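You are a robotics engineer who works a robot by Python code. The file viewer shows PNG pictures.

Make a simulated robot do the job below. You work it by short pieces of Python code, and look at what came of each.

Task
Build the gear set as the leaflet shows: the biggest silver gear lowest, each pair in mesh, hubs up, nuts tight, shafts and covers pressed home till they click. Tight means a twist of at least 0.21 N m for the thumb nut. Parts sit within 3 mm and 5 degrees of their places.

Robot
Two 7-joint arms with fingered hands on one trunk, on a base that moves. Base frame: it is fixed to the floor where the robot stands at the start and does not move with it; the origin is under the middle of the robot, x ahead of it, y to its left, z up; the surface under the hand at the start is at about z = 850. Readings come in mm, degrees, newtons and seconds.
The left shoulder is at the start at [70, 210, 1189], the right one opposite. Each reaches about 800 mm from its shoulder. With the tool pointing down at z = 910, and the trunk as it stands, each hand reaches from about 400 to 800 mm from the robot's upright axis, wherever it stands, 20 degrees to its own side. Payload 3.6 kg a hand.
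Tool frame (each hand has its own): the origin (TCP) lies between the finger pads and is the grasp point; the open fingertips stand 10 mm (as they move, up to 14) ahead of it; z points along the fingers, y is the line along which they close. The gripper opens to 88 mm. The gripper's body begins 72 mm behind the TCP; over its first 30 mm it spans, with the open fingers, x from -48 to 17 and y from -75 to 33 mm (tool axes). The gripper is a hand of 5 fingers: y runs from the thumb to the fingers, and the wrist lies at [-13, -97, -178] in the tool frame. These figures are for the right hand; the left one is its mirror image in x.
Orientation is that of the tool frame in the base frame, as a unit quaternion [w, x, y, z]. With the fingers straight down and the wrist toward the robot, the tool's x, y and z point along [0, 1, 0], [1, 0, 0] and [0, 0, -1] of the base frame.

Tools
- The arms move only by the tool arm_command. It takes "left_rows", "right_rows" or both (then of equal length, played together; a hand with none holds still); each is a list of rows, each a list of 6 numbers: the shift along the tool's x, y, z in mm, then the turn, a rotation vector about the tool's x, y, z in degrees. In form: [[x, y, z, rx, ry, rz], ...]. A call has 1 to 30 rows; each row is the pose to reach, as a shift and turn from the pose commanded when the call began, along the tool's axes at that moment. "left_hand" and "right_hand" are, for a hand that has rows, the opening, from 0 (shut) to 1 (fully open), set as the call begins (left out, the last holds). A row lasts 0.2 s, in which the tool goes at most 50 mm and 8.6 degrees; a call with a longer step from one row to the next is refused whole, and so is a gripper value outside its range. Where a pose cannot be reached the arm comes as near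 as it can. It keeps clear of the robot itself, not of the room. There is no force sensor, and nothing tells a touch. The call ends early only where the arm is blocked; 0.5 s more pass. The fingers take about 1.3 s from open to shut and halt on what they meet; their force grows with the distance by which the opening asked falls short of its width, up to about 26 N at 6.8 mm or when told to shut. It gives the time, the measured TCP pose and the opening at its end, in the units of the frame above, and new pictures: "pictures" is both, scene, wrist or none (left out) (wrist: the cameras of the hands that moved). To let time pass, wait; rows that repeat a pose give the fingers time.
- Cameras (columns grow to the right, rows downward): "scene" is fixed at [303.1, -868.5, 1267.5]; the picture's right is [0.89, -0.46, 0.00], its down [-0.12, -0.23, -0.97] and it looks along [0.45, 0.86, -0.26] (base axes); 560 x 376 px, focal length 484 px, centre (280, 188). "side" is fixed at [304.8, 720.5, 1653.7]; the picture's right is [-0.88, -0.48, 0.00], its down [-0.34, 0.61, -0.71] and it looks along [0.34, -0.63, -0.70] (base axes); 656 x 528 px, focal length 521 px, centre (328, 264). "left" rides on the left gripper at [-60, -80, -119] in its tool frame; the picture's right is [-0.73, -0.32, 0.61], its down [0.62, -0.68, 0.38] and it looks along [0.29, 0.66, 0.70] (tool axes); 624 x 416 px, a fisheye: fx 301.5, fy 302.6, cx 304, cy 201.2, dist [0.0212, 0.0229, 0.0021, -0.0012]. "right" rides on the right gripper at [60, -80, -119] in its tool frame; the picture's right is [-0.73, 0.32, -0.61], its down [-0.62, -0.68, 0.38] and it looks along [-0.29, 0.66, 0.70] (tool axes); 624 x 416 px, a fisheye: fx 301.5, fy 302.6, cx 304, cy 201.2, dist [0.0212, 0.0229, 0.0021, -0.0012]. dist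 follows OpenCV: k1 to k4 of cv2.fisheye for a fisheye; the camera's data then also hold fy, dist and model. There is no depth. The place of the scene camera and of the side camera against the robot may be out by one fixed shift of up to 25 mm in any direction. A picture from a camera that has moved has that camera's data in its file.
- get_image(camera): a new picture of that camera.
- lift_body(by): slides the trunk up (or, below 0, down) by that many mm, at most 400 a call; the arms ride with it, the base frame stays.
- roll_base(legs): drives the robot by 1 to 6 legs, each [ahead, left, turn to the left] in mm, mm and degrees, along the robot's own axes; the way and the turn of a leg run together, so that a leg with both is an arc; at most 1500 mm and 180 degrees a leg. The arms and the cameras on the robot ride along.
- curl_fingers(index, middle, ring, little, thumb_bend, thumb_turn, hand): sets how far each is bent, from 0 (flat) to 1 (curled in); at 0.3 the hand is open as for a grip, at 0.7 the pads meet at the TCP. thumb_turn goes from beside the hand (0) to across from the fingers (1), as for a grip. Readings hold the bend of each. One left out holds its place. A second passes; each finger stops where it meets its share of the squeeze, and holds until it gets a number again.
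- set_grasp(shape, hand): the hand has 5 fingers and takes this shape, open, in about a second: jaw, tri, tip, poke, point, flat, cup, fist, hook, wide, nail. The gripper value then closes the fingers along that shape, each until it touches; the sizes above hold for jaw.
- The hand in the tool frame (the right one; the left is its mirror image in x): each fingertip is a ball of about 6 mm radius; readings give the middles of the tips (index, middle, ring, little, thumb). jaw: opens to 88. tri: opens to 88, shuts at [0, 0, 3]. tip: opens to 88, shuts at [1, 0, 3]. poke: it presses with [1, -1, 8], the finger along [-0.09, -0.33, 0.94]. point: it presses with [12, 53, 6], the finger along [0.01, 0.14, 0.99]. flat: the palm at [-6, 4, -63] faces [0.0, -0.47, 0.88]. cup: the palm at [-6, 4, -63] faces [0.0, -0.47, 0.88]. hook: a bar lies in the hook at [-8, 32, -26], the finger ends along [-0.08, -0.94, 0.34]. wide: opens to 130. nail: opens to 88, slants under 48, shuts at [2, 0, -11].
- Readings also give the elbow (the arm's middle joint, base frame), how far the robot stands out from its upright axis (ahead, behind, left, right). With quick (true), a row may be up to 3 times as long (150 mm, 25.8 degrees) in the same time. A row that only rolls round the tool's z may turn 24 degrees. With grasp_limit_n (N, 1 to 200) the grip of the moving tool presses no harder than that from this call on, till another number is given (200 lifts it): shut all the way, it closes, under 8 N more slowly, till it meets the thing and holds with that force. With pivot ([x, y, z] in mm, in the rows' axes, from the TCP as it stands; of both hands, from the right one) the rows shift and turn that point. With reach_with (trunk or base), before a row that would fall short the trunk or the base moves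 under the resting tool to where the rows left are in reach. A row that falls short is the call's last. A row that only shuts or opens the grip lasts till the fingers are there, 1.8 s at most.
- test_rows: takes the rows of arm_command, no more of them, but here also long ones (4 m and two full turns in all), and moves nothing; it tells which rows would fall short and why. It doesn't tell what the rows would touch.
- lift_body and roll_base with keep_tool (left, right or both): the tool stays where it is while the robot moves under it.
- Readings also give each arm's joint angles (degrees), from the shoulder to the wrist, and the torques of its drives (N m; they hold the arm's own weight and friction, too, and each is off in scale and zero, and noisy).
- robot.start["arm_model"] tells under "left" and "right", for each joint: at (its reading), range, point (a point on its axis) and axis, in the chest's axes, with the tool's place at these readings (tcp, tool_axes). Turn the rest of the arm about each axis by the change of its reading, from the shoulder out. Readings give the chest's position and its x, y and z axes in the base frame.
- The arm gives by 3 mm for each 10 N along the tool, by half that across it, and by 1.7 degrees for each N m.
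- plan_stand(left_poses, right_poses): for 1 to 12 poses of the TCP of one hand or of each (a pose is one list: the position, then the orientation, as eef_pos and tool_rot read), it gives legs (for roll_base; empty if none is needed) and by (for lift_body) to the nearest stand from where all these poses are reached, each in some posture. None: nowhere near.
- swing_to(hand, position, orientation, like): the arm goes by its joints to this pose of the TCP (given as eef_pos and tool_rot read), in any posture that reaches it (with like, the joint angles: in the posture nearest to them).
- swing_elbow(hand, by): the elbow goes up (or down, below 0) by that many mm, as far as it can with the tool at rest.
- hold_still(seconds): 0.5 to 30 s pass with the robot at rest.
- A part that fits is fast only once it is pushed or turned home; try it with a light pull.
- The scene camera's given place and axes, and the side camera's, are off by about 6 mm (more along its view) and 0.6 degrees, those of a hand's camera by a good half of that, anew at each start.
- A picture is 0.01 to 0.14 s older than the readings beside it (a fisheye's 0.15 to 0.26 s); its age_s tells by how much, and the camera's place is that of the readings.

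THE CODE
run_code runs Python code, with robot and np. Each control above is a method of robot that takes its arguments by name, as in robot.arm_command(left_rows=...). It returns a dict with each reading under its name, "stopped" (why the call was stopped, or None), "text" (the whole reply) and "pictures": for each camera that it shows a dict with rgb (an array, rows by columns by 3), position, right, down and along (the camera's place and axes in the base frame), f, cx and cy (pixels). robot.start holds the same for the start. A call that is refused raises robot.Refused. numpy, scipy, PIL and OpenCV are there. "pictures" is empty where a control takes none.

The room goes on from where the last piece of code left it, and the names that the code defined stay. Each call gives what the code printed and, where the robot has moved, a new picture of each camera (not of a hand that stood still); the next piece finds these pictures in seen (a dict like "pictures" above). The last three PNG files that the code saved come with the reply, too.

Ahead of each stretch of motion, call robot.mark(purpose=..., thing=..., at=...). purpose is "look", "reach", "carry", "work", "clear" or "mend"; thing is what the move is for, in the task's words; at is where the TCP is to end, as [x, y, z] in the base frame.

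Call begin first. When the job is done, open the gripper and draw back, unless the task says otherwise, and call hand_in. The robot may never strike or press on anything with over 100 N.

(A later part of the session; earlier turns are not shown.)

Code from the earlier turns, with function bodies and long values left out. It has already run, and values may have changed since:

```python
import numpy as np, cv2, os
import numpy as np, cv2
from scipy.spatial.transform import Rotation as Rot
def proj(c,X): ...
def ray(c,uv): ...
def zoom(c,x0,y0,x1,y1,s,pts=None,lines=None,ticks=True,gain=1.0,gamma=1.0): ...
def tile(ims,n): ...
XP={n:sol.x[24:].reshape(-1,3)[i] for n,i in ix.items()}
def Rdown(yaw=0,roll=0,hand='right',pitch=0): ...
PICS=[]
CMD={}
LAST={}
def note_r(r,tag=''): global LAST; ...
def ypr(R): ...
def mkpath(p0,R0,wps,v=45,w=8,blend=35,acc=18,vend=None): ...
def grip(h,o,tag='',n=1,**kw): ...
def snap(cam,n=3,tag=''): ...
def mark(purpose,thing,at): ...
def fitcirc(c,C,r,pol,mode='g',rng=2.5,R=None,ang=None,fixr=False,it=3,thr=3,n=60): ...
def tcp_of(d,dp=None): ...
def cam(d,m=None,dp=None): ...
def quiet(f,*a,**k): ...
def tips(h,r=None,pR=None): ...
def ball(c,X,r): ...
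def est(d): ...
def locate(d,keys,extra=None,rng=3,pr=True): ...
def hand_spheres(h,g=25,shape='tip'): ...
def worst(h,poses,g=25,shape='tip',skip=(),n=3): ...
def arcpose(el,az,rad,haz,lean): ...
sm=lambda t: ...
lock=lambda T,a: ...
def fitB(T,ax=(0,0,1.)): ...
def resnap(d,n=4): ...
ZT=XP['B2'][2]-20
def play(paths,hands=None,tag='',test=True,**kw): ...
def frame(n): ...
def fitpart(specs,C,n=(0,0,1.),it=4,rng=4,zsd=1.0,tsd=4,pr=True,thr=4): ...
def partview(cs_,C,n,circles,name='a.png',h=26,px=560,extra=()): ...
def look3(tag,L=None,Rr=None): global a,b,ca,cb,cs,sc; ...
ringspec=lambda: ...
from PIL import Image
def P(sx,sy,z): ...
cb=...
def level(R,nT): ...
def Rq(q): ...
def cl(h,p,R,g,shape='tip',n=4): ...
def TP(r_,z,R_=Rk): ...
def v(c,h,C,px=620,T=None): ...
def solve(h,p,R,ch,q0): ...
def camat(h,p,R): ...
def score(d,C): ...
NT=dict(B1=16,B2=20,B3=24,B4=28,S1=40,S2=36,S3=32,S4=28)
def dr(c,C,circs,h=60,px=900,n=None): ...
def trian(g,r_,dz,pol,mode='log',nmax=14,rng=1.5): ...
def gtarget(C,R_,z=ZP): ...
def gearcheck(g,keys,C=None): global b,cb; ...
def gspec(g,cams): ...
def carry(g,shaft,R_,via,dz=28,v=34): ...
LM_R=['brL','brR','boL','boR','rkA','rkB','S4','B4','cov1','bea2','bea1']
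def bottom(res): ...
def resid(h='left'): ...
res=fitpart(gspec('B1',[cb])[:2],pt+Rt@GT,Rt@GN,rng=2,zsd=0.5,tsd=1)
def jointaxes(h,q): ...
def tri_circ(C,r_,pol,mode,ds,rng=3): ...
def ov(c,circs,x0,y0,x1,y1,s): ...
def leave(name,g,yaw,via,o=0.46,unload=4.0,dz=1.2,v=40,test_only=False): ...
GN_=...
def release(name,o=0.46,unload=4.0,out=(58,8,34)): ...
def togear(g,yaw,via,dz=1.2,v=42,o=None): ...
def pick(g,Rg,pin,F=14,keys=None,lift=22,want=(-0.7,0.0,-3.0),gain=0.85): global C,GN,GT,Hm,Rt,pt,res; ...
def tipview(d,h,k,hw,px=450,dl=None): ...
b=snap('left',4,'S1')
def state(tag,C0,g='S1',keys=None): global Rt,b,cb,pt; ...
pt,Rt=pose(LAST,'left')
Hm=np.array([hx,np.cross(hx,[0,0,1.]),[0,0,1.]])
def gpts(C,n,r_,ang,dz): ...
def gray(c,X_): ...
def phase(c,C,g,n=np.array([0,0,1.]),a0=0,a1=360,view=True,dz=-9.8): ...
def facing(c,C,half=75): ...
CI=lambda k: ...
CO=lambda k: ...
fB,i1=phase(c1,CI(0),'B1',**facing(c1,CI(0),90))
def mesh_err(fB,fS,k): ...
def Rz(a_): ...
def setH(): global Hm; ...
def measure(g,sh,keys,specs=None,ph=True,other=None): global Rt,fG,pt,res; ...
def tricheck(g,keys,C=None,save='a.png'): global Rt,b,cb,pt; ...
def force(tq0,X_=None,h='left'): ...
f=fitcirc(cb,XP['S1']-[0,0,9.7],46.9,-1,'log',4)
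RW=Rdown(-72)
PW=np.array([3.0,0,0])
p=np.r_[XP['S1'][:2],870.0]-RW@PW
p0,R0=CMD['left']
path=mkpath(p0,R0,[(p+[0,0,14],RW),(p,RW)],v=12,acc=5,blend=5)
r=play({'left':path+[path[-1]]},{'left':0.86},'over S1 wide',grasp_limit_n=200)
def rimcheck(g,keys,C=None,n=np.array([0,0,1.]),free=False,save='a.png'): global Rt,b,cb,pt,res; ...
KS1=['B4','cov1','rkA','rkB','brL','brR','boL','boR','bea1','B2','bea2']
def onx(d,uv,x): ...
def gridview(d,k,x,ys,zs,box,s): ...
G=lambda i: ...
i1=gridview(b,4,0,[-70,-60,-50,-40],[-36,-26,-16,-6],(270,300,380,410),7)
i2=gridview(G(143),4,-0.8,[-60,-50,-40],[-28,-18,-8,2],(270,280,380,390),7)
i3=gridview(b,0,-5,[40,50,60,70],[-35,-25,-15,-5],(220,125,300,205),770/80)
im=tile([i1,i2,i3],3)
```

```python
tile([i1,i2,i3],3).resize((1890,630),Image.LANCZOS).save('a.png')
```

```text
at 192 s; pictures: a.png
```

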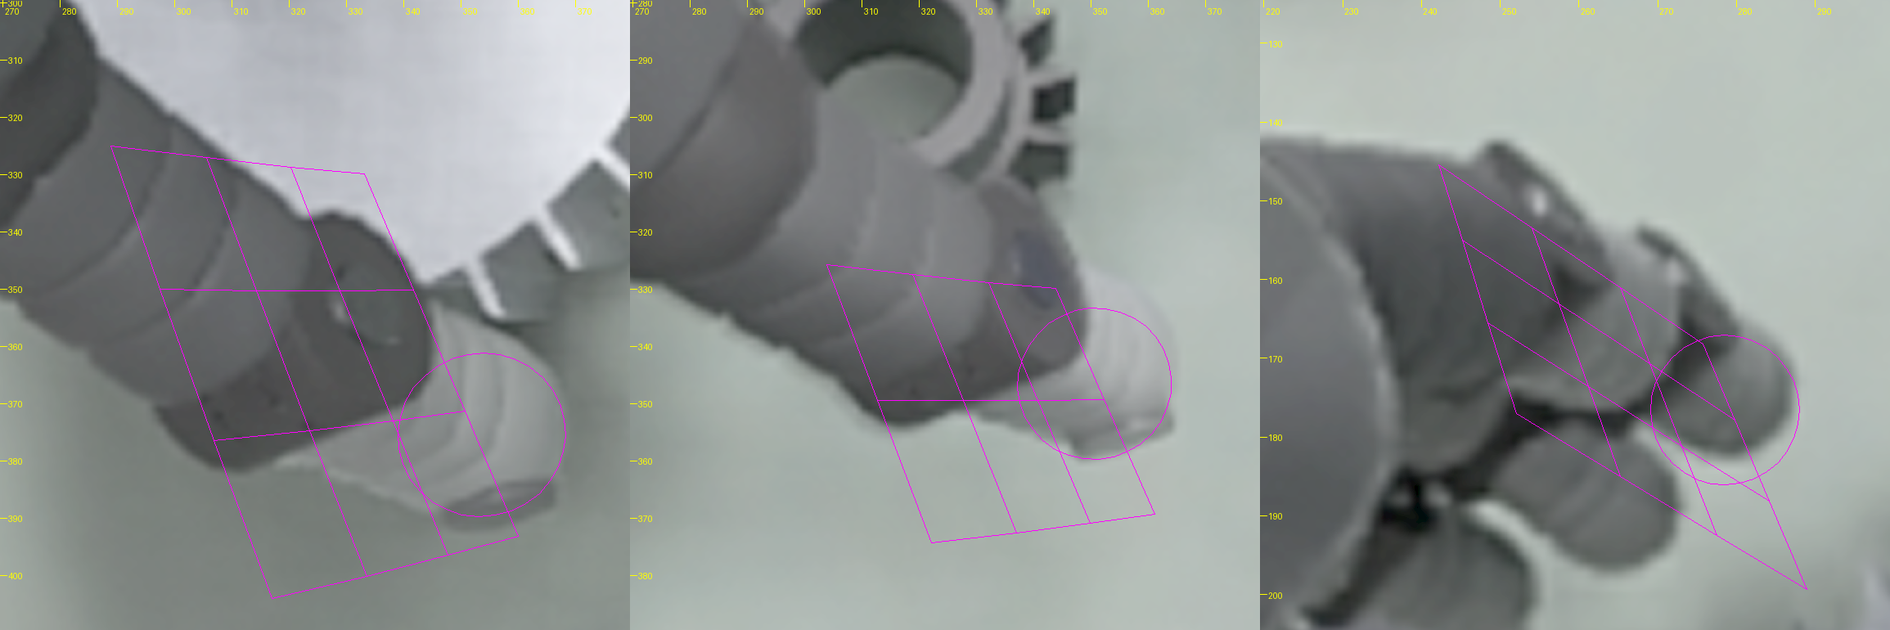

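```python
print([(d['id'],d['tag'],d['r']['left_shape'],d['r']['left_finger_gap']) for d in PICS[160:] if d['cam']=='left' and 'dp' in d])
def pk(shape,lo,hi,k=-1): return [d for d in PICS if d['cam']=='left' and 'dp' in d and d['r']['left_shape']==shape and lo<=d['r']['left_finger_gap']<=hi][k]
ims_=[gridview(d,4,-0.5,[-40,-30,-20],[-27,-17,-7,3],(270,245,360,335),7) for d in (pk('tri',40,43),pk('tri',19,22),pk('tip',21,22))]
tile(ims_,3).save('a.png')
```

```text
[(160, 'B1 on', 'tip', 40.4), (162, 'S1', 'tip', 39.9), (163, 'S1', 'tip', 24.0), (164, 'S1', 'tip', 0.0), (167, 'S1', 'tip', 0.0), (168, 'S1', 'tip', 37.6), (171, 'S1', 'tip', 37.6), (172, 'S1', 'tip', 23.6), (173, 'S1', 'tip', 20.8), (174, 'S1', 'tip', 21.4), (175, 'S1', 'tip', 21.6), (176, 'S1', 'tip', 21.6), (177, 'S1', 'tip', 21.6), (179, 'S1', 'tip', 0.3), (182, 'S1', 'tri', 41.5), (183, 'S1', 'tri', 41.3), (184, 'S1', 'tri', 41.3), (185, 'S1', 'tri', 20.3), (186, 'S1', 'tri', 20.3), (187, 'S1', 'tri', 2.6), (188, 'S1', 'tri', 2.6), (189, 'S1', 'wide', 111.1)]
at 192 s; pictures: a.png
```

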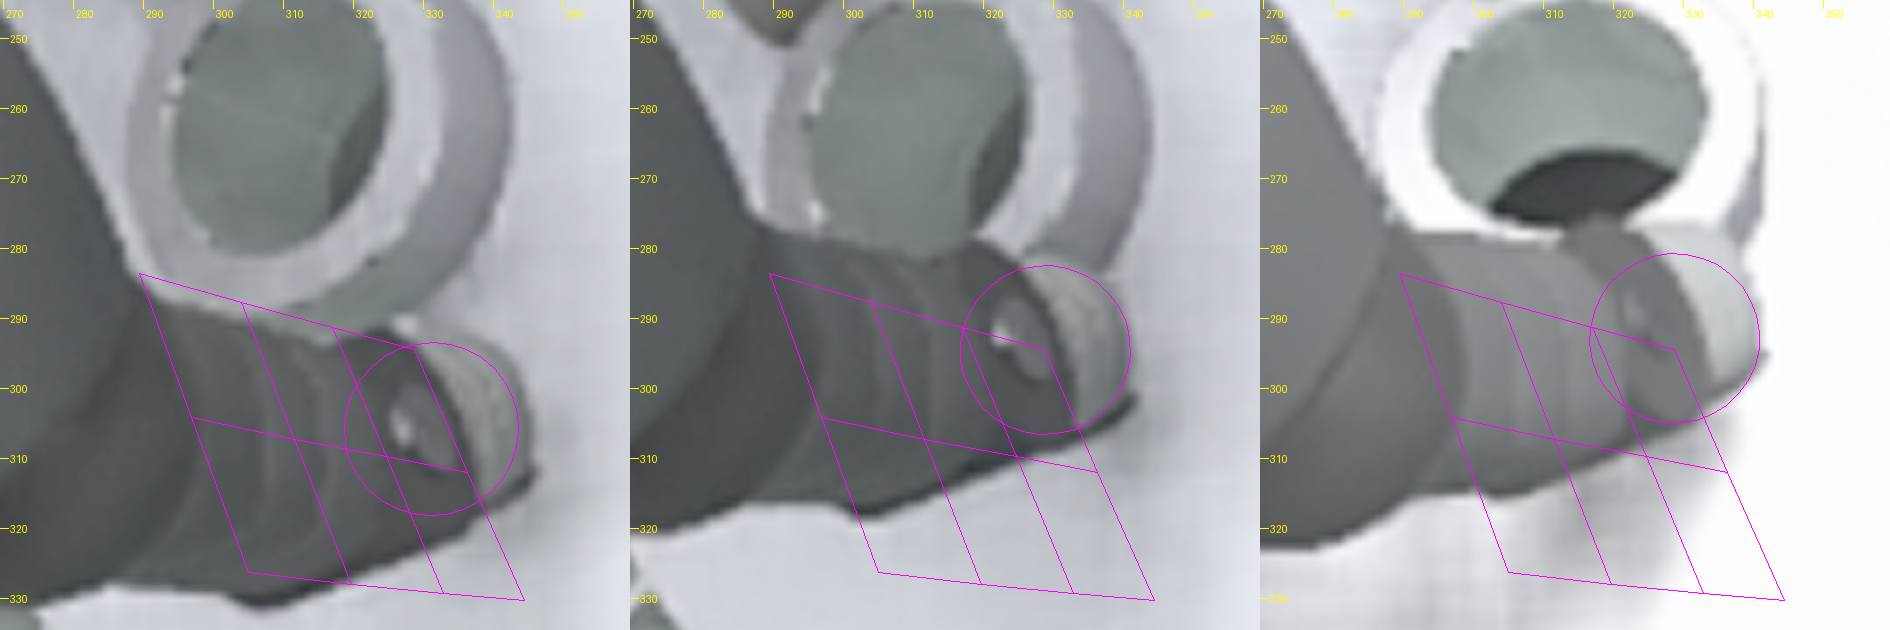

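```python
XP['S1'][:2]=res[0][:2]
def Rx_(a_): return Rot.from_euler('x',a_,degrees=True).as_matrix()
RWp=RW@Rx_(3.5)
est(b); CMD['left']=(CMD['left'][0]-[0,0,0.6],CMD['left'][1])
p=np.r_[XP['S1'][:2],857.6]-RW@np.array([3.0,6.0,0])
p0=CMD['left'][0]; tq_free=np.array(LAST['left_joint torques'])
path=[(np.r_[p[:2],p0[2]-1],RWp),(np.r_[p[:2],p0[2]-5],RWp),(p+[0,0,2],RWp),(p,RWp),(p,RWp)]
r=play({'left':path},{'left':1.0},'down S1 wide'); print(LAST['left_fingertips'],force(tq_free))
im1=rimcheck('S1',KS1)
T=tips('left',pR=(pt,Rt))
if max(T[:2,2])-ZT<12.5:
    grip('left',0.0,'shut S1 wide',n=5,grasp_limit_n=200); print(LAST['left_fingertips'],LAST['left_bend'],force(tq_free))
    im2=rimcheck('S1',KS1)
    tile([im1,im2],2).save('a.png')
```

```text
left t=194.7 pos [724.8  34.5 857.6] ypr [-72.29  -1.19   3.18] gap 130.0 | meas-cmd [-0.6  0.1  0. ] rot [-0.16  0.13 -0.28]
   q [74.1, 27.3, -110.7, 90.9, 76.2, -29.3, -3.9] tq [12.15, -1.05, 5.81, 1.55, -0.1, 0.44, 0.03] stopped None
   meas-true [-1.  -0.4  1.5]
[[-4.5, 70.1, -11.9], [9.3, 71.0, -10.9], [22.4, 70.8, -14.8], [38.5, 65.6, -32.1], [0.4, -70.9, -13.3]] [ 1.2  1.8 -0.4]
locate left ['rkB', 'brL'] dp [ 0.54  0.3   0.71 -0.1  -0.04  0.22] max res px 0.22 tcp [724.97  34.52 858.09] [-72.06  -1.18   3.11]
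part [729.46  29.9  872.62] tilt [-0.06  0.06] inliers [38, 10, 38] bias [ 0.14 -0.04  0.1 ]
in tool [  2.81   4.93 -14.85] n [-0.  -0.1] | tips (r,x,h over bottom) [(65.3, -7.4, 13.2), (66.1, 6.4, 12.1), (68.6, 19.5, 16.0), (71.2, 35.7, 33.5), (75.8, -2.3, 23.0)] gap 130.0 vis-cmd [-0.4  0.1  0.5]
at 195 s; pictures: scene, left, side, a.png
```

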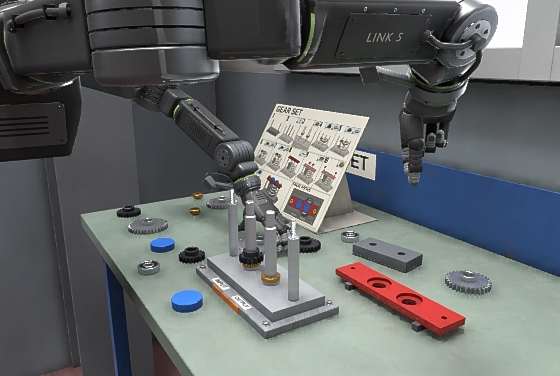

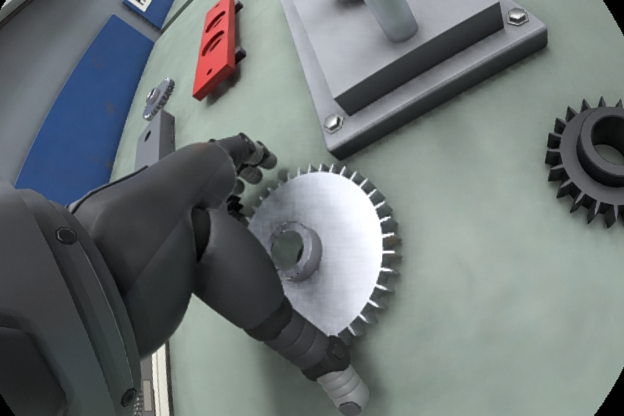

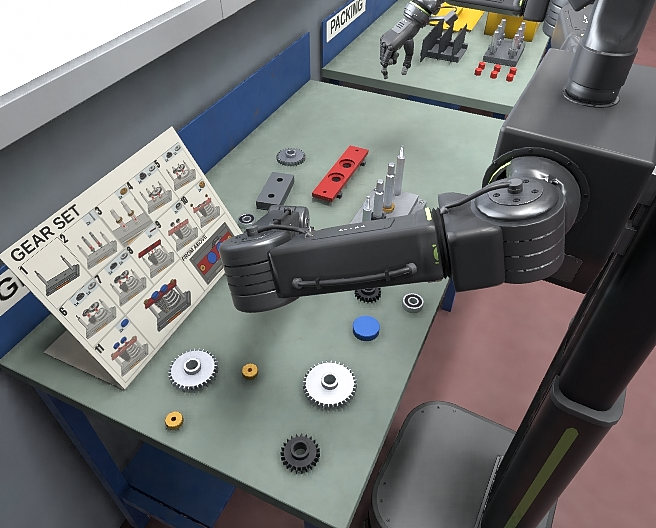

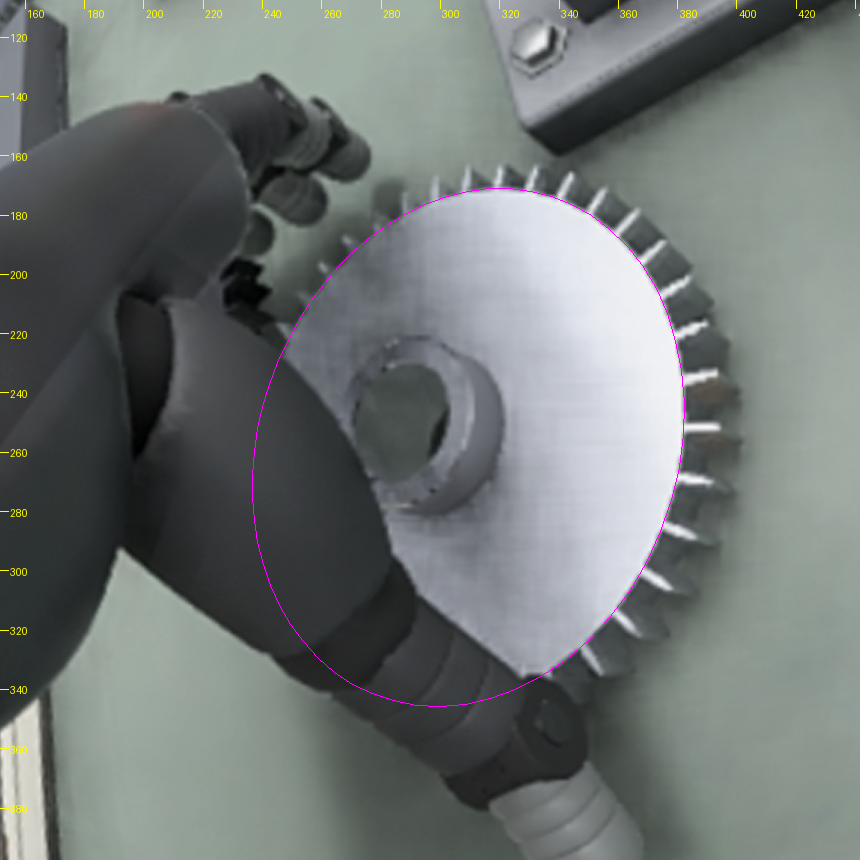

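```python
RWp=RW@Rx_(5.7)
p=CMD['left'][0]-RW@np.array([0,5.6,0])+[0,0,-1.0]
r=play({'left':[(p,RWp),(p,RWp)]},None,'shift S1 wide')
im1=rimcheck('S1',KS1)
grip('left',0.0,'shut S1 wide',n=6,grasp_limit_n=200); print(LAST['left_fingertips'],LAST['left_bend'],force(tq_free))
im2=rimcheck('S1',KS1)
tile([im1,im2],2).save('a.png')
```

```text
left t=195.3 pos [724.2  38.3 858.1] ypr [-72.39  -1.84   5.17] gap 130.0 | meas-cmd [ 0.6 -1.5  1.5] rot [-0.27  0.12 -0.37]
   q [74.8, 27.1, -111.2, 91.2, 75.8, -31.5, -2.8] tq [13.1, -1.02, 5.73, 1.44, -0.06, 0.3, 0.04] stopped None
   meas-true [ 0.1 -1.9  3. ]
locate left ['rkA', 'rkB', 'brL', 'B2'] dp [ 1.07 -0.06  1.01 -0.22 -0.12  0.09] max res px 0.28 tcp [724.02  39.5  858.57] [-72.25  -1.73   5.09]
part [730.5   30.2  872.54] tilt [-0.21  0.37] inliers [43, 20, 36] bias [-0.52  0.45  0.19]
in tool [  3.31   9.48 -14.93] n [-0.1 -0.4] | tips (r,x,h over bottom) [(60.6, -8.1, 10.9), (61.2, 5.7, 9.8), (64.0, 18.8, 13.6), (67.4, 35.0, 31.3), (80.2, -2.6, 26.5)] gap 130.0 vis-cmd [ 0.4 -0.2  2. ]
left t=198.7 pos [721.6  39.9 858.4] ypr [-72.38  -1.88   5.39] gap 108.8 | meas-cmd [-2.   0.1  1.8] rot [-0.04  0.15 -0.37]
   q [74.9, 27.1, -111.2, 91.3, 76.0, -31.6, -2.9] tq [11.43, 0.88, 4.43, 0.69, -0.31, -0.22, 0.02] stopped None
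[[-5.5, 59.7, -5.0], [9.6, 61.9, -4.3], [23.2, 61.3, -7.8], [36.5, 55.3, -20.5], [-1.2, -44.5, 2.4]] [0.23, 0.22, 0.21, 0.18, 0.33, 1.0] [ 1.  -1.4  1.4]
locate left ['rkA', 'rkB', 'brL', 'B2'] dp [ 0.32  0.57  0.79 -0.07 -0.07  0.1 ] max res px 0.22 tcp [722.3   39.83 858.52] [-72.27  -1.79   5.3 ]
part [729.28  31.76 872.32] tilt [-0.08  0.19] inliers [30, 17, 36] bias [-0.29  0.43  0.16]
in tool [  4.16   8.42 -14.69] n [-0.  -0.2] | tips (r,x,h over bottom) [(51.0, -9.9, 5.2), (52.5, 5.2, 4.2), (55.3, 18.8, 7.8), (57.2, 32.1, 21.0), (54.6, -5.1, 8.4)] gap 108.8 vis-cmd [-1.3  0.1  1.9]
at 199 s; pictures: scene, left, side, a.png
```

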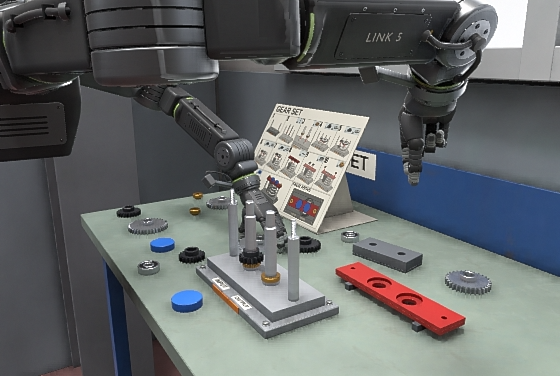

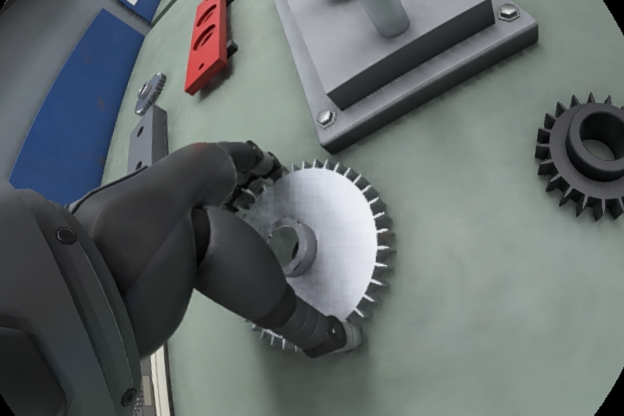

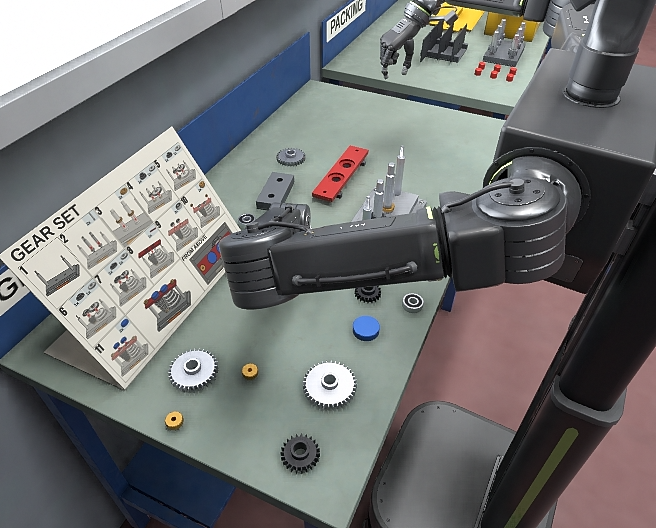

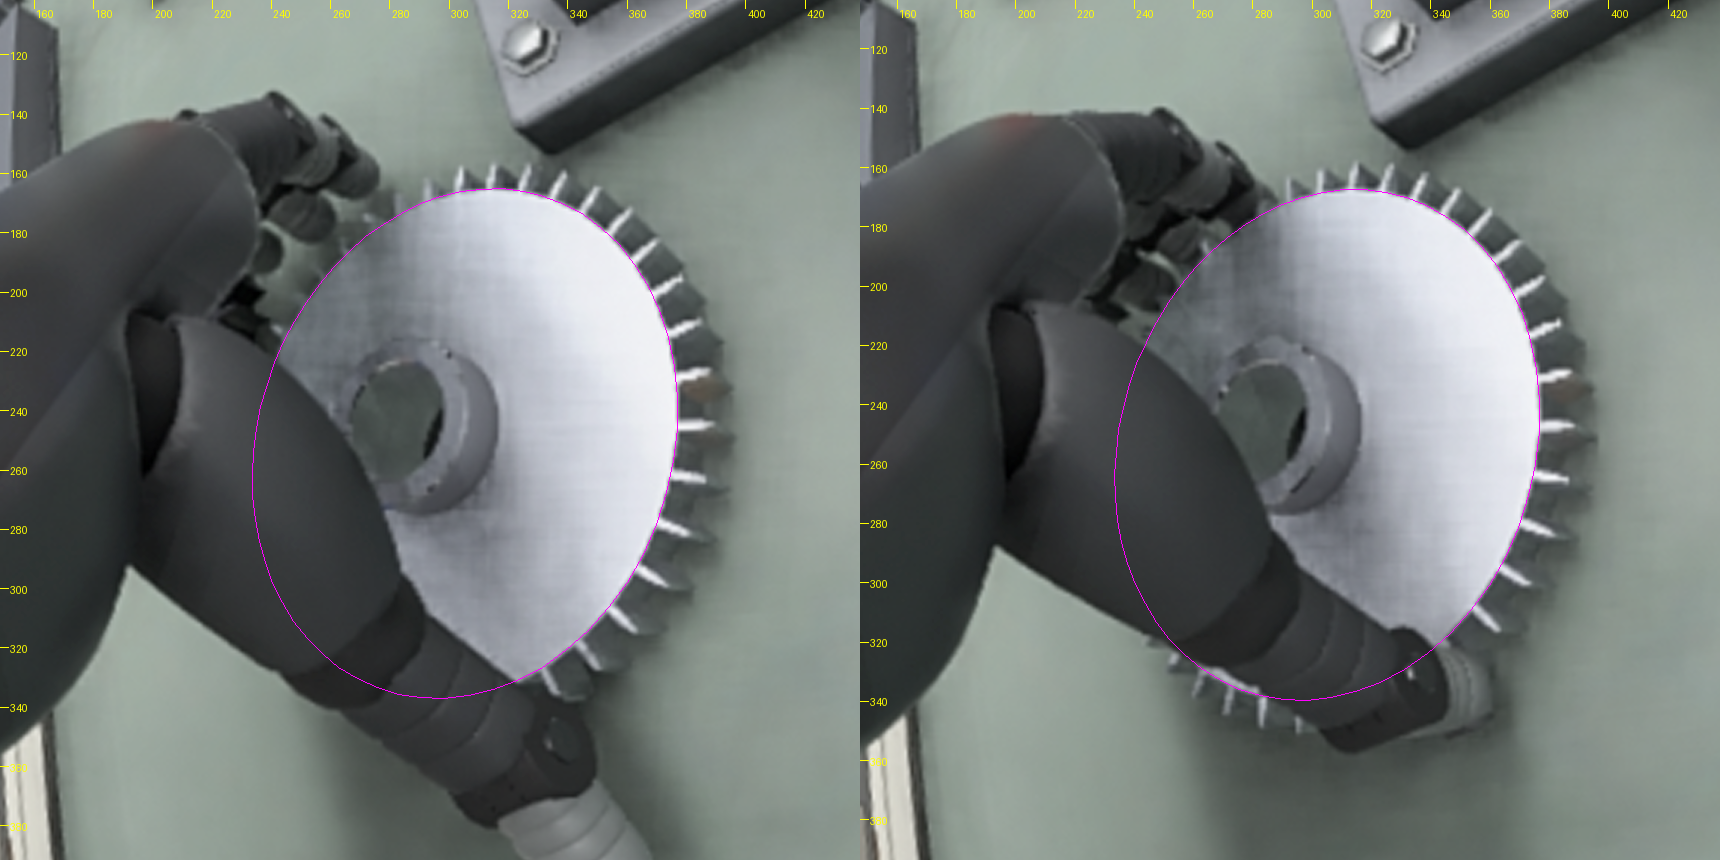

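```python
p=CMD['left'][0].copy()
r=play({'left':[(p+[0,0,3],RWp),(p+[0,0,6],RWp),(p+[0,0,9],RWp)]},None,'lift S1 wide'); print(LAST['left_fingertips'],force(tq_free))
im1=rimcheck('S1',KS1,res[0]+[0,0,4],free=True); g1=Rt.T@(res[0]-pt)
if force(tq_free)[2]<-3 and abs(g1[2]+14.7)<2.5:
    r=play({'left':[(p+[0,0,24],RWp),(p+[0,0,24],RWp)]},None,'proof S1 wide'); print(LAST['left_fingertips'],force(tq_free))
    im2=rimcheck('S1',KS1,res[0]+[0,0,15],res[1],free=True)
    tile([im1,im2],2).save('a.png')
```

```text
left t=200.0 pos [722.9  39.6 862.5] ypr [-72.26  -1.84   5.86] gap 90.1 | meas-cmd [-0.7 -0.2 -3.1] rot [ 0.43  0.11 -0.26]
   q [75.7, 27.4, -111.0, 92.5, 75.6, -32.7, -1.9] tq [14.01, -0.87, 7.71, 2.37, 0.08, 0.88, 0.1] stopped None
   meas-true [-1.2 -0.6 -1.6]
[[-6.7, 56.2, -3.2], [9.5, 58.6, -2.0], [23.1, 57.2, -4.1], [36.3, 52.5, -18.7], [0.8, -42.3, 3.0]] [ 2.   1.4 -6.3]
locate left ['rkA', 'rkB', 'brL', 'B2'] dp [-0.05  1.84  0.21  0.01  0.03  0.16] max res px 0.4 tcp [722.37  41.51 863.55] [-72.13  -1.94   5.8 ]
part [729.63  29.33 873.16] tilt [1.83 2.78] inliers [6, 4, 7] bias [ 0.04  0.03 -0.03]
in tool [  3.16  12.72 -11.04] n [ 2.6 -2.1] | tips (r,x,h over bottom) [(43.5, -10.0, 5.6), (45.1, 6.2, 4.8), (47.8, 19.8, 7.7), (52.2, 33.1, 23.4), (56.3, -2.2, 13.9)] gap 90.1 vis-cmd [-1.3  1.8 -2.1]
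at 200 s; pictures: scene, left, side, a.png
```

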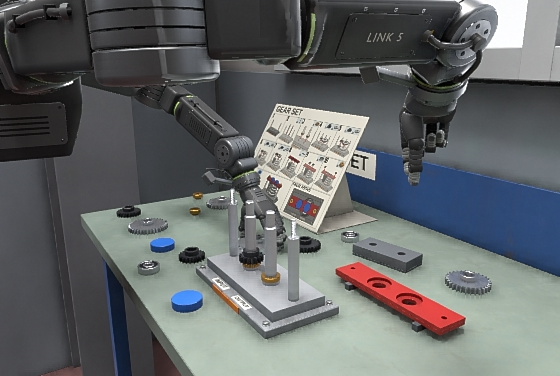

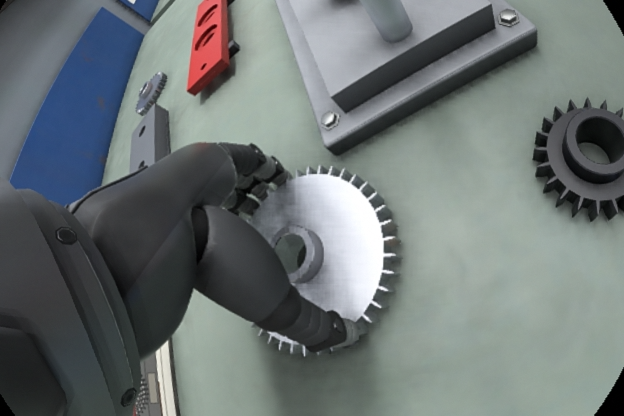

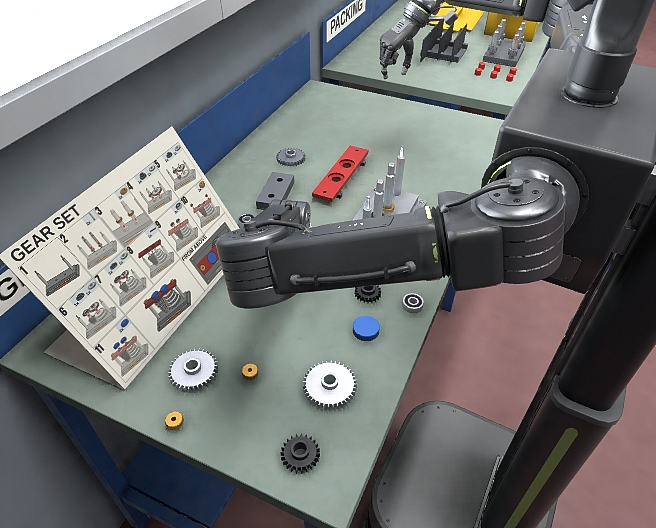

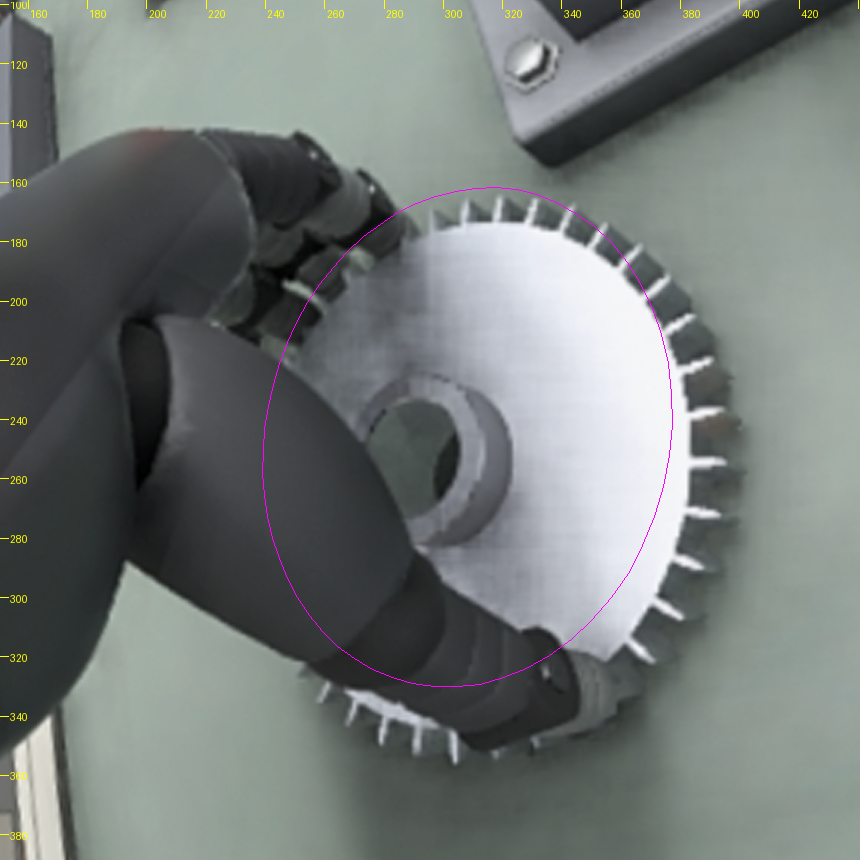

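```python
def robust(g,C,n=np.array([0,0,1.]),zs=2.0,ts=4,cams=None):
    rr=NT[g]*1.25-3.125
    best=None
    for dx,dy in [(0,0),(4,0),(-4,0),(0,4),(0,-4)]:
        f=fitcirc(cb,C+[dx,dy,-9.8],rr,-1,'log',5)
        if f is not None and abs(f['r']-rr)<2 and (best is None or f['share']>best['share']): best=f
    C1=best['C']+[0,0,9.8]
    r_=quiet(fitpart,gspec(g,cams or [cb]),C1,n,4,3,zs,ts); return fitpart(gspec(g,cams or [cb]),r_[0],r_[1],4,2,zs,ts)
res=robust('S1',np.array([729,34,875.]))
T=tips('left',pR=(pt,Rt))-res[0]
print((Rt.T@(res[0]-pt)).round(2),np.degrees(Hm@res[1])[:2].round(1),[(round(float(np.hypot(*t[:2])),1),round(float(Hm[0]@t),1),round(float(t@res[1]+20),1)) for t in T])
sd=snap('side',4,'');cd=cam(sd); a=snap('right',4,''); locate(a,LM_R[:7]); ca=cam(a)
partview([cb,ca,cd],res[0],res[1],[(15,0),(46.9,-9.8)],'a.png',h=70,px=630)
```

```text
part [728.41  36.8  873.89] tilt [-0.61  1.29] inliers [33, 19, 1, 41] bias [ 0.08 -0.2  -0.09  0.05]
[  4.28   5.2  -10.96] [-0.2 -1.4] [(51.1, -11.1, 5.7), (52.4, 5.1, 4.1), (54.3, 18.7, 6.3), (57.6, 31.9, 21.3), (48.8, -3.4, 12.4)]
locate right ['brL', 'brR', 'boL', 'boR', 'rkA', 'rkB', 'S4'] dp [-0.35  0.34 -0.4  -0.01  0.08  0.05] max res px 0.39 tcp [ 738.92 -407.98 1110.21] [55.04 -0.08  0.13]
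at 200 s; pictures: a.png
```

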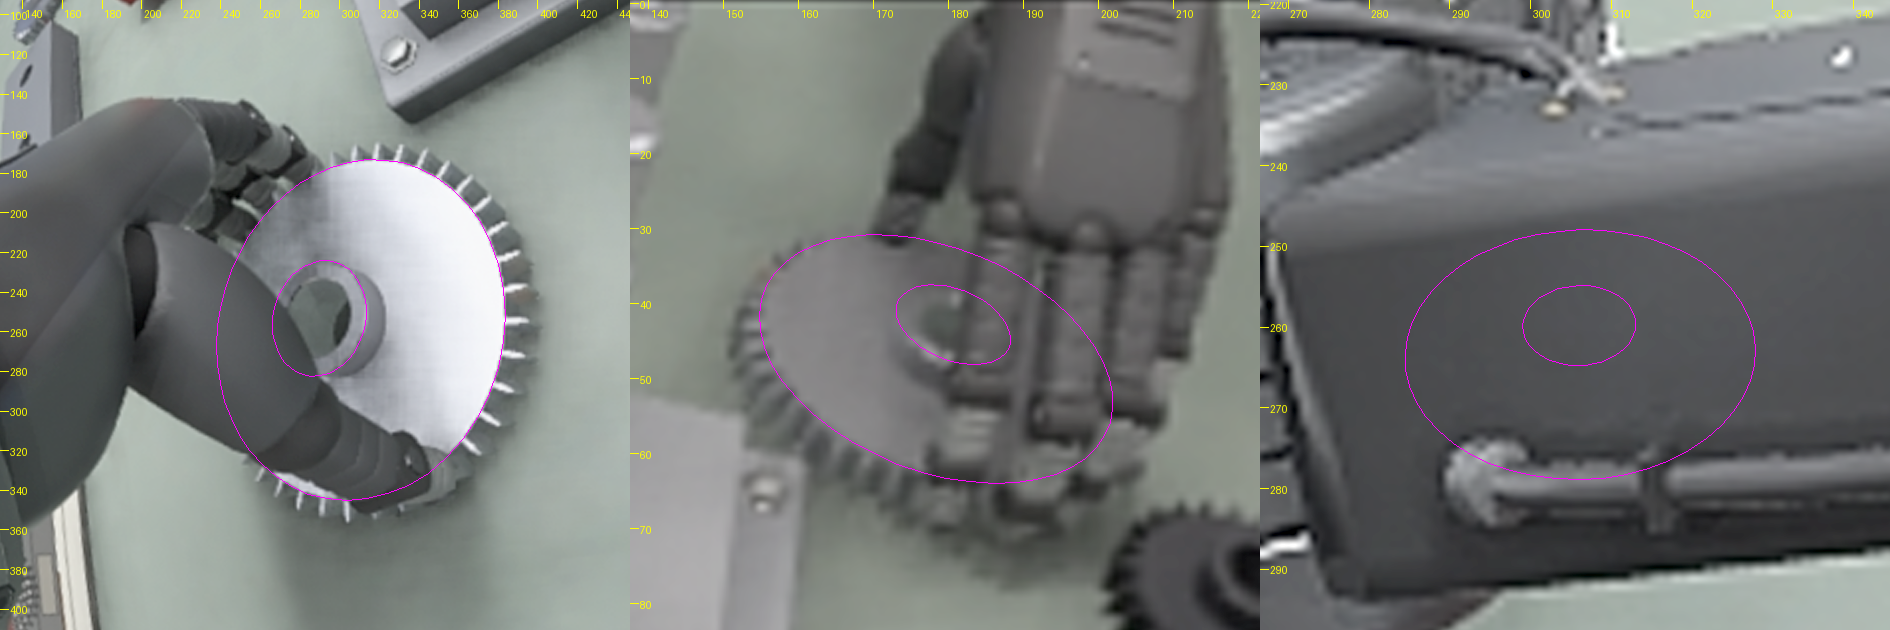

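```python
p0=CMD['left'][0].copy()
Cg=np.array([728.4,36.8,872.4])
r=play({'left':[(p0+[0,0,-4],RWp),(p0+[0,0,-4],RWp),(p0+[0,0,-1],RWp),(p0+[0,0,10],RW@Rx_(7.5))]},{'left':0.84},'set down S1')
b=snap('left',4,'S1'); locate(b,KS1); cb=cam(b); pt,Rt=tcp_of(b)
res=robust('S1',Cg,zs=0.2,ts=0.3); XP['S1'][:2]=res[0][:2]
est(b); print(LAST['left_eef_pos'])
RH=RW@Rx_(8.7)
p=np.r_[XP['S1'][:2],867.0]-RW@np.array([2.5,-10.0,0])
path=[(p+[0,0,9],RH),(p+[0,0,6],RH),(p+[0,0,2],RH),(p,RH),(p,RH)]
r=play({'left':path},{'left':0.68},'S1 hub+rim'); print(LAST['left_fingertips'],force(tq_free))
im1=rimcheck('S1',KS1)
```

```text
left t=201.5 pos [724.4  40.5 876.1] ypr [-72.26  -2.5    7.15] gap 114.3 | meas-cmd [0.8 0.7 0.5] rot [ 0.01  0.22 -0.23]
   q [77.2, 27.1, -110.5, 93.2, 76.6, -35.2, -1.3] tq [13.14, -1.05, 6.19, 1.87, -0.01, 0.25, 0.07] stopped None
   meas-true [0.3 0.3 2. ]
locate left ['rkB', 'brL', 'B2'] dp [-0.04  0.52  0.03  0.02  0.01  0.06] max res px 0.13 tcp [723.55  40.39 876.1 ] [-72.21  -2.45   7.13]
part [728.38  37.37 874.05] tilt [0.08 0.  ] inliers [69, 31, 1, 40] bias [ 0.01 -0.04 -0.05  0.09]
[724.4, 40.5, 876.1]
left t=203.0 pos [728.5  25.9 867.6] ypr [-72.12  -2.69   8.28] gap 88.1 | meas-cmd [-0.6 -1.2  0.6] rot [ 0.    0.02 -0.11]
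   q [76.2, 23.4, -110.1, 88.9, 77.6, -36.3, -2.0] tq [12.26, -0.59, 5.48, 1.65, -0.15, 0.26, 0.06] stopped None
   meas-true [-1.1 -1.   2.6]
[[-4.8, 50.1, 2.3], [9.4, 49.0, 2.9], [23.1, 50.4, 0.1], [35.4, 49.4, -17.2], [0.1, -49.5, 0.9]] [ 1.3  0.7 -0.5]
locate left ['rkB', 'brL'] dp [ 0.17  0.36 -0.3   0.04  0.02  0.07] max res px 0.11 tcp [729.05  26.08 867.51] [-72.1   -2.77   8.31]
part [727.74  36.83 872.56] tilt [-0.13  0.27] inliers [53, 31, 52] bias [-0.02 -0.08  0.35]
in tool [  2.05 -11.28  -3.37] n [-0.  -0.3] | tips (r,x,h over bottom) [(60.2, -7.0, 4.8), (59.1, 7.2, 4.3), (64.0, 20.9, 6.8), (70.5, 33.3, 24.0), (38.5, -1.9, 21.8)] gap 88.1 vis-cmd [-0.  -1.   0.5]
at 203 s; pictures: scene, left, side, a.png
```

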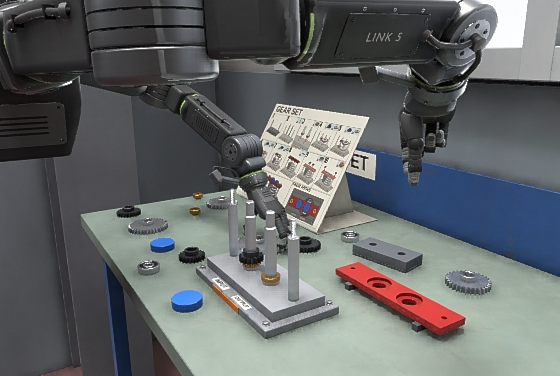

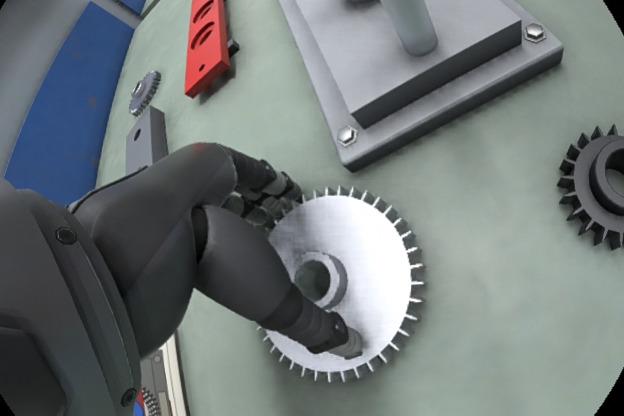

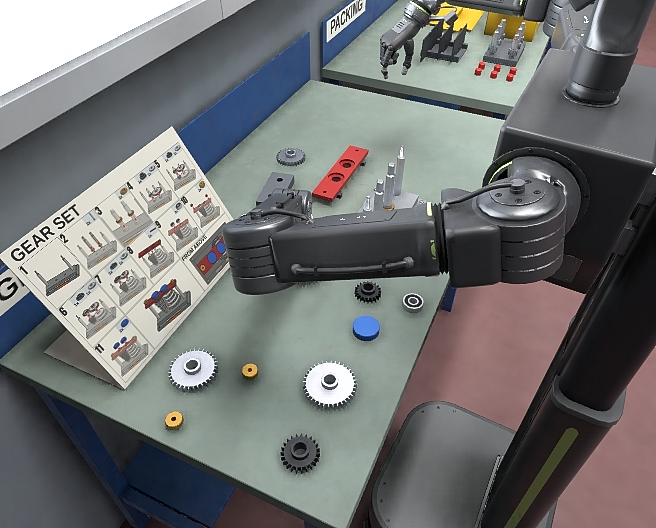

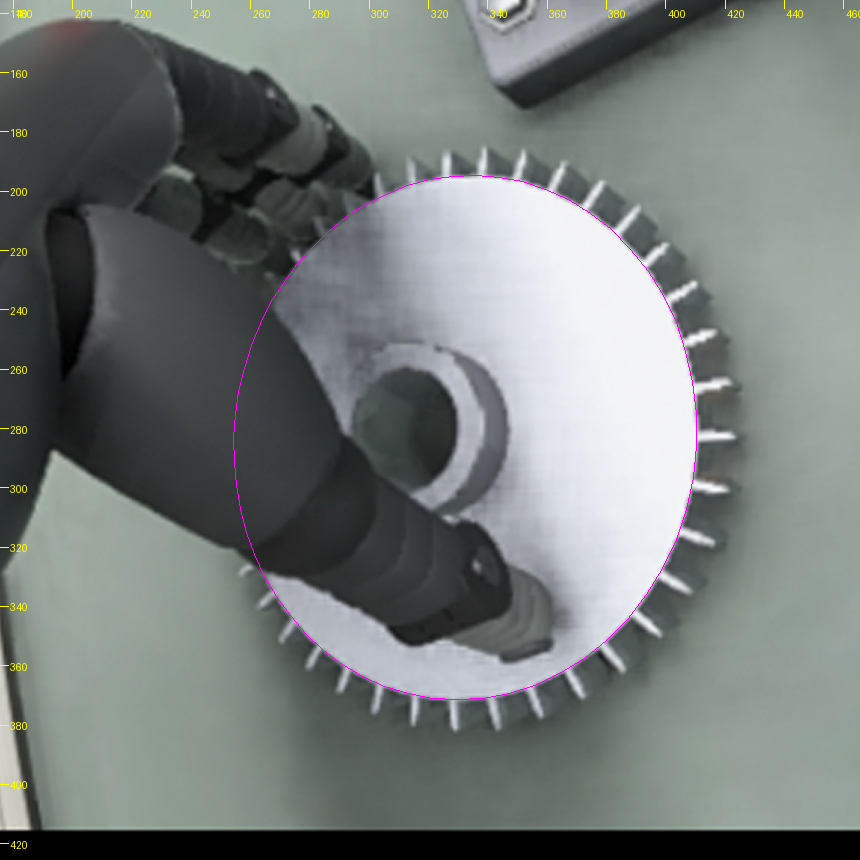

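```python
grip('left',0.0,'shut S1 H',n=6,grasp_limit_n=24); print(LAST['left_fingertips'],force(tq_free))
def rimcheck(g,keys,C=None,n=np.array([0,0,1.]),free=False,save='a.png',mk=False):
    global b,cb,pt,Rt,res
    b=snap('left',4,g); locate(b,keys); cb=cam(b); pt,Rt=tcp_of(b); setH()
    C=XP[g] if C is None else C
    zs,ts=(2.0,4) if free else (0.2,0.3)
    res=robust(g,C,n,zs,ts)
    T=tips('left',pR=(pt,Rt))-res[0]
    print('in tool',(Rt.T@(res[0]-pt)).round(2),'n',np.degrees(Hm@res[1])[:2].round(1),'| tips (r,x,h over bottom)',[(round(float(np.hypot(*t[:2])),1),round(float(Hm[0]@t),1),round(float(t@res[1]+20),1)) for t in T],'gap',LAST['left_finger_gap'],'vis-cmd',(pt-CMD['left'][0]).round(1))
    rr=NT[g]*1.25; u=proj(cb,res[0]-[0,0,10]); h=int(rr*2+35)
    im=zoom(cb,int(u[0])-h,int(u[1])-h,int(u[0])+h,int(u[1])+h,320/h,lines=[proj(cb,gpts(res[0],res[1],rr-3.125,np.arange(0,361,6),-9.8))],gamma=.6 if g[0]=='B' else .9)
    if save: im.save(save)
    return im
im1=rimcheck('S1',KS1)
p=CMD['left'][0].copy()
r=play({'left':[(p+[0,0,3],RH),(p+[0,0,7],RH),(p+[0,0,11],RH),(p+[0,0,11],RH)]},None,'lift S1 H'); print(LAST['left_fingertips'],force(tq_free))
im2=rimcheck('S1',KS1,res[0]+[0,0,7],free=True)
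tile([im1,im2],2).save('a.png')
```

```text
left t=205.7 pos [728.   27.2 866.4] ypr [-72.24  -2.78   8.15] gap 52.0 | meas-cmd [-1.1  0.1 -0.6] rot [-0.13  0.13 -0.22]
   q [76.1, 23.6, -110.1, 89.0, 77.6, -36.2, -2.2] tq [13.23, -1.39, 6.39, 1.26, -0.08, 0.48, 0.06] stopped None
[[-4.1, 39.8, 3.8], [9.5, 44.2, 2.8], [23.1, 41.6, -0.5], [35.9, 37.7, -11.2], [-0.9, -28.2, 3.1]] [ 1.   1.4 -2.2]
locate left ['rkB', 'brL'] dp [ 0.38  0.18  0.43 -0.06 -0.03  0.1 ] max res px 0.14 tcp [728.65  27.03 867.06] [-72.19  -2.73   8.11]
part [727.69  36.56 873.03] tilt [-0.35  0.35] inliers [46, 21, 51] bias [ 0.17 -0.04  0.01]
in tool [  2.   -10.15  -4.51] n [-0.2 -0.4] | tips (r,x,h over bottom) [(48.5, -6.3, 4.0), (53.2, 7.3, 4.2), (54.8, 20.9, 7.8), (59.0, 33.8, 18.9), (19.2, -2.9, 15.3)] gap 52.0 vis-cmd [-0.4 -0.1  0.1]
left t=207.1 pos [728.7  27.4 877.8] ypr [-72.25  -2.91   8.25] gap 51.5 | meas-cmd [-0.4  0.3 -0.2] rot [-0.03  0.26 -0.21]
   q [77.2, 24.3, -109.6, 90.6, 77.8, -37.4, -1.5] tq [16.32, -0.63, 8.36, 2.07, 0.07, 0.64, 0.04] stopped None
   meas-true [-0.9  0.5  1.8]
[[-7.0, 40.4, 3.2], [8.4, 44.3, 3.2], [23.1, 41.6, -0.5], [35.9, 37.7, -11.2], [-0.9, -28.2, 3.1]] [  2.2  -0.9 -11. ]
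locate left ['rkB', 'brL'] dp [ 0.67  0.36 -0.09  0.02 -0.01  0.1 ] max res px 0.32 tcp [729.34  27.92 877.67] [-72.16  -2.9    8.26]
part [727.97  37.53 883.75] tilt [0.36 0.84] inliers [37, 17, 49] bias [ 0.08  0.01 -0.6 ]
in tool [  1.62 -10.38  -4.55] n [ 0.6 -0.7] | tips (r,x,h over bottom) [(49.8, -8.8, 4.0), (53.3, 6.6, 3.4), (55.1, 21.3, 7.6), (59.4, 34.2, 18.9), (18.9, -2.5, 15.4)] gap 51.5 vis-cmd [ 0.3  0.8 -0.3]
at 207 s; pictures: scene, left, side, a.png
```

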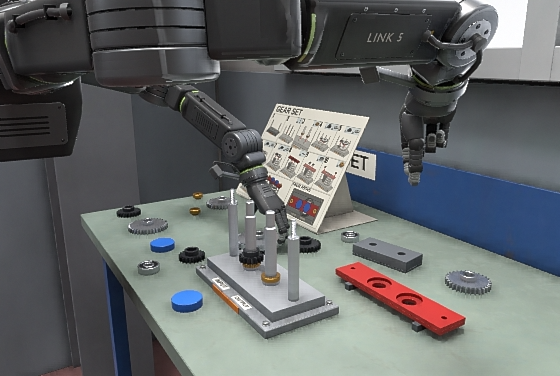

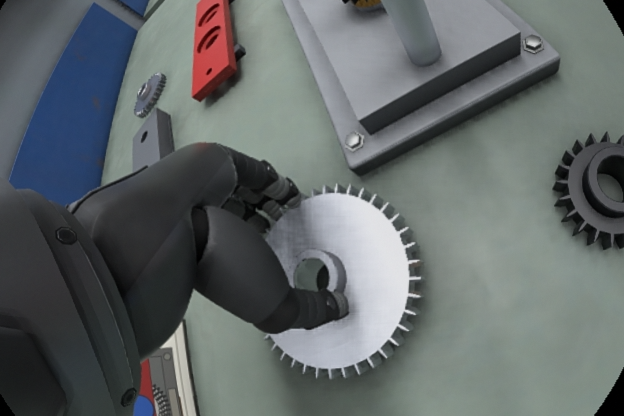

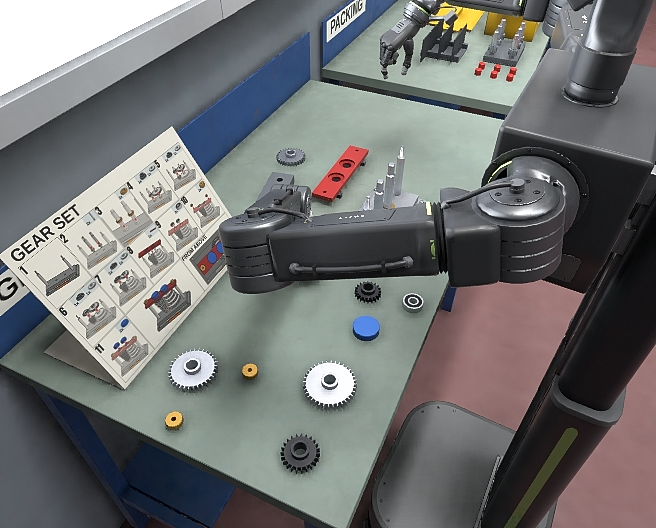

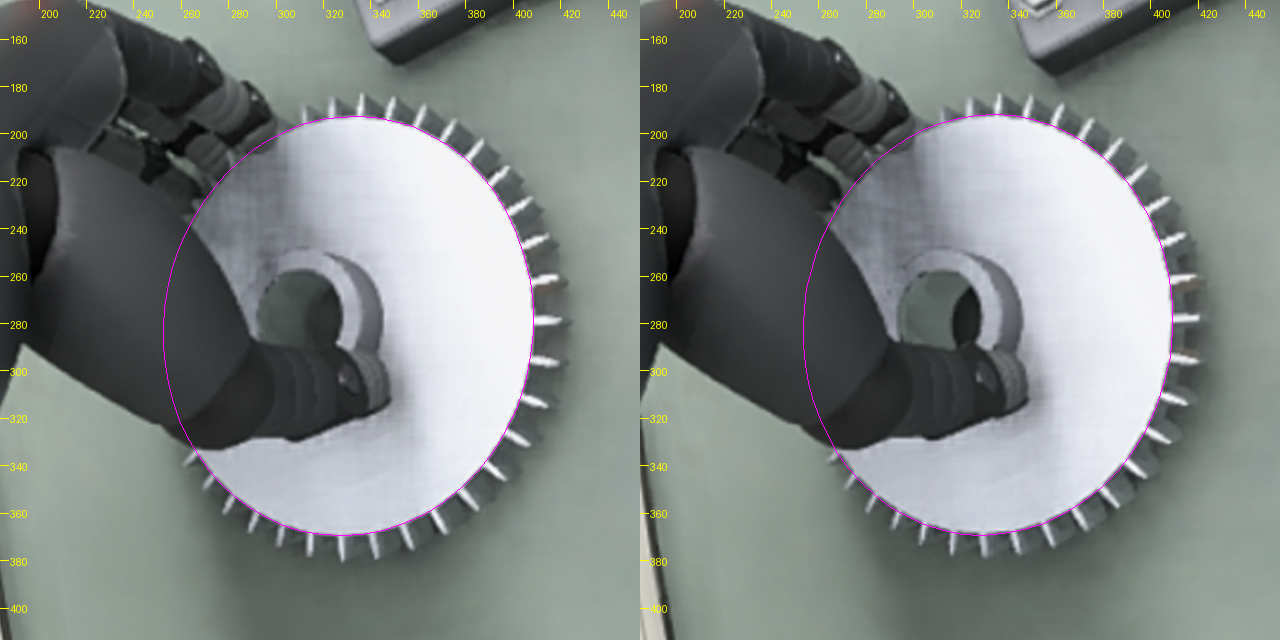

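```python
XP['S1_1']=XP.pop('S1')
GT=Rt.T@(res[0]-pt); GN=Rt.T@res[1]
fS,i3=phase(cb,res[0],'S1',res[1],a0=90,a1=270)
u=mesh_err(fB,fS,1); dy=-u*9; dy=dy+9*np.round((30-dy)/9); print(u,dy)
RS=level(Rz(dy)@CMD['left'][1],GN); print(ypr(RS))
S=hand_spheres('left',28.3,'jaw'); th=S[S[:,1]<-5]
for dep in [20,30,35,40,45,50,55]:
    top=GT+GN*dep; 
    v_=th[:,:3]-top; ax_=v_@GN; rad=np.linalg.norm(v_-np.outer(ax_,GN),axis=1); dd=np.hypot(np.maximum(rad-7.4,0),np.maximum(ax_,0))-th[:,3]
    i=np.argmin(dd+(th[:,2]>-10)*50); print(dep,dd[i].round(1),th[i].round())
p=XP['tO']-[0,0,35]-RS@GT
print(cl('left',p,RS,43,'jaw',6))
i3.save('a.png')
cd=cam(G(143))
gridview(b,4,0,[-50,-40,-30,-20,-10],[-80,-65,-50,-35,-20],(170,170,360,360),5).save('b.png')
```

```text
S1 phase 2.7 pitch 9.0 score 2.59
0.23476643755577076 33.887102061998064
[-38.05371552  -7.19536654   6.10574757]
20 6.8 [ -0. -37. -25.   9.]
30 4.4 [ -0. -37. -35.  10.]
35 3.2 [ -0. -37. -39.  10.]
40 1.4 [ -0. -36. -49.  12.]
45 -1.2 [ -0. -35. -54.  13.]
50 -3.9 [ -0. -35. -54.  13.]
55 -6.8 [ -0. -34. -60.  14.]
[('shOtip', 10.5, [-0.0, -42.0, -48.0]), ('shO', 17.3, [-0.0, -43.0, 3.0]), ('postR', 27.4, [-8.0, 43.0, -32.0]), ('studR', 29.0, [-8.0, 30.0, -55.0]), ('shI', 37.6, [-0.0, -49.0, -11.0]), ('shItip', 38.9, [-0.0, -48.0, -30.0])]
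at 207 s; pictures: a.png, b.png
```

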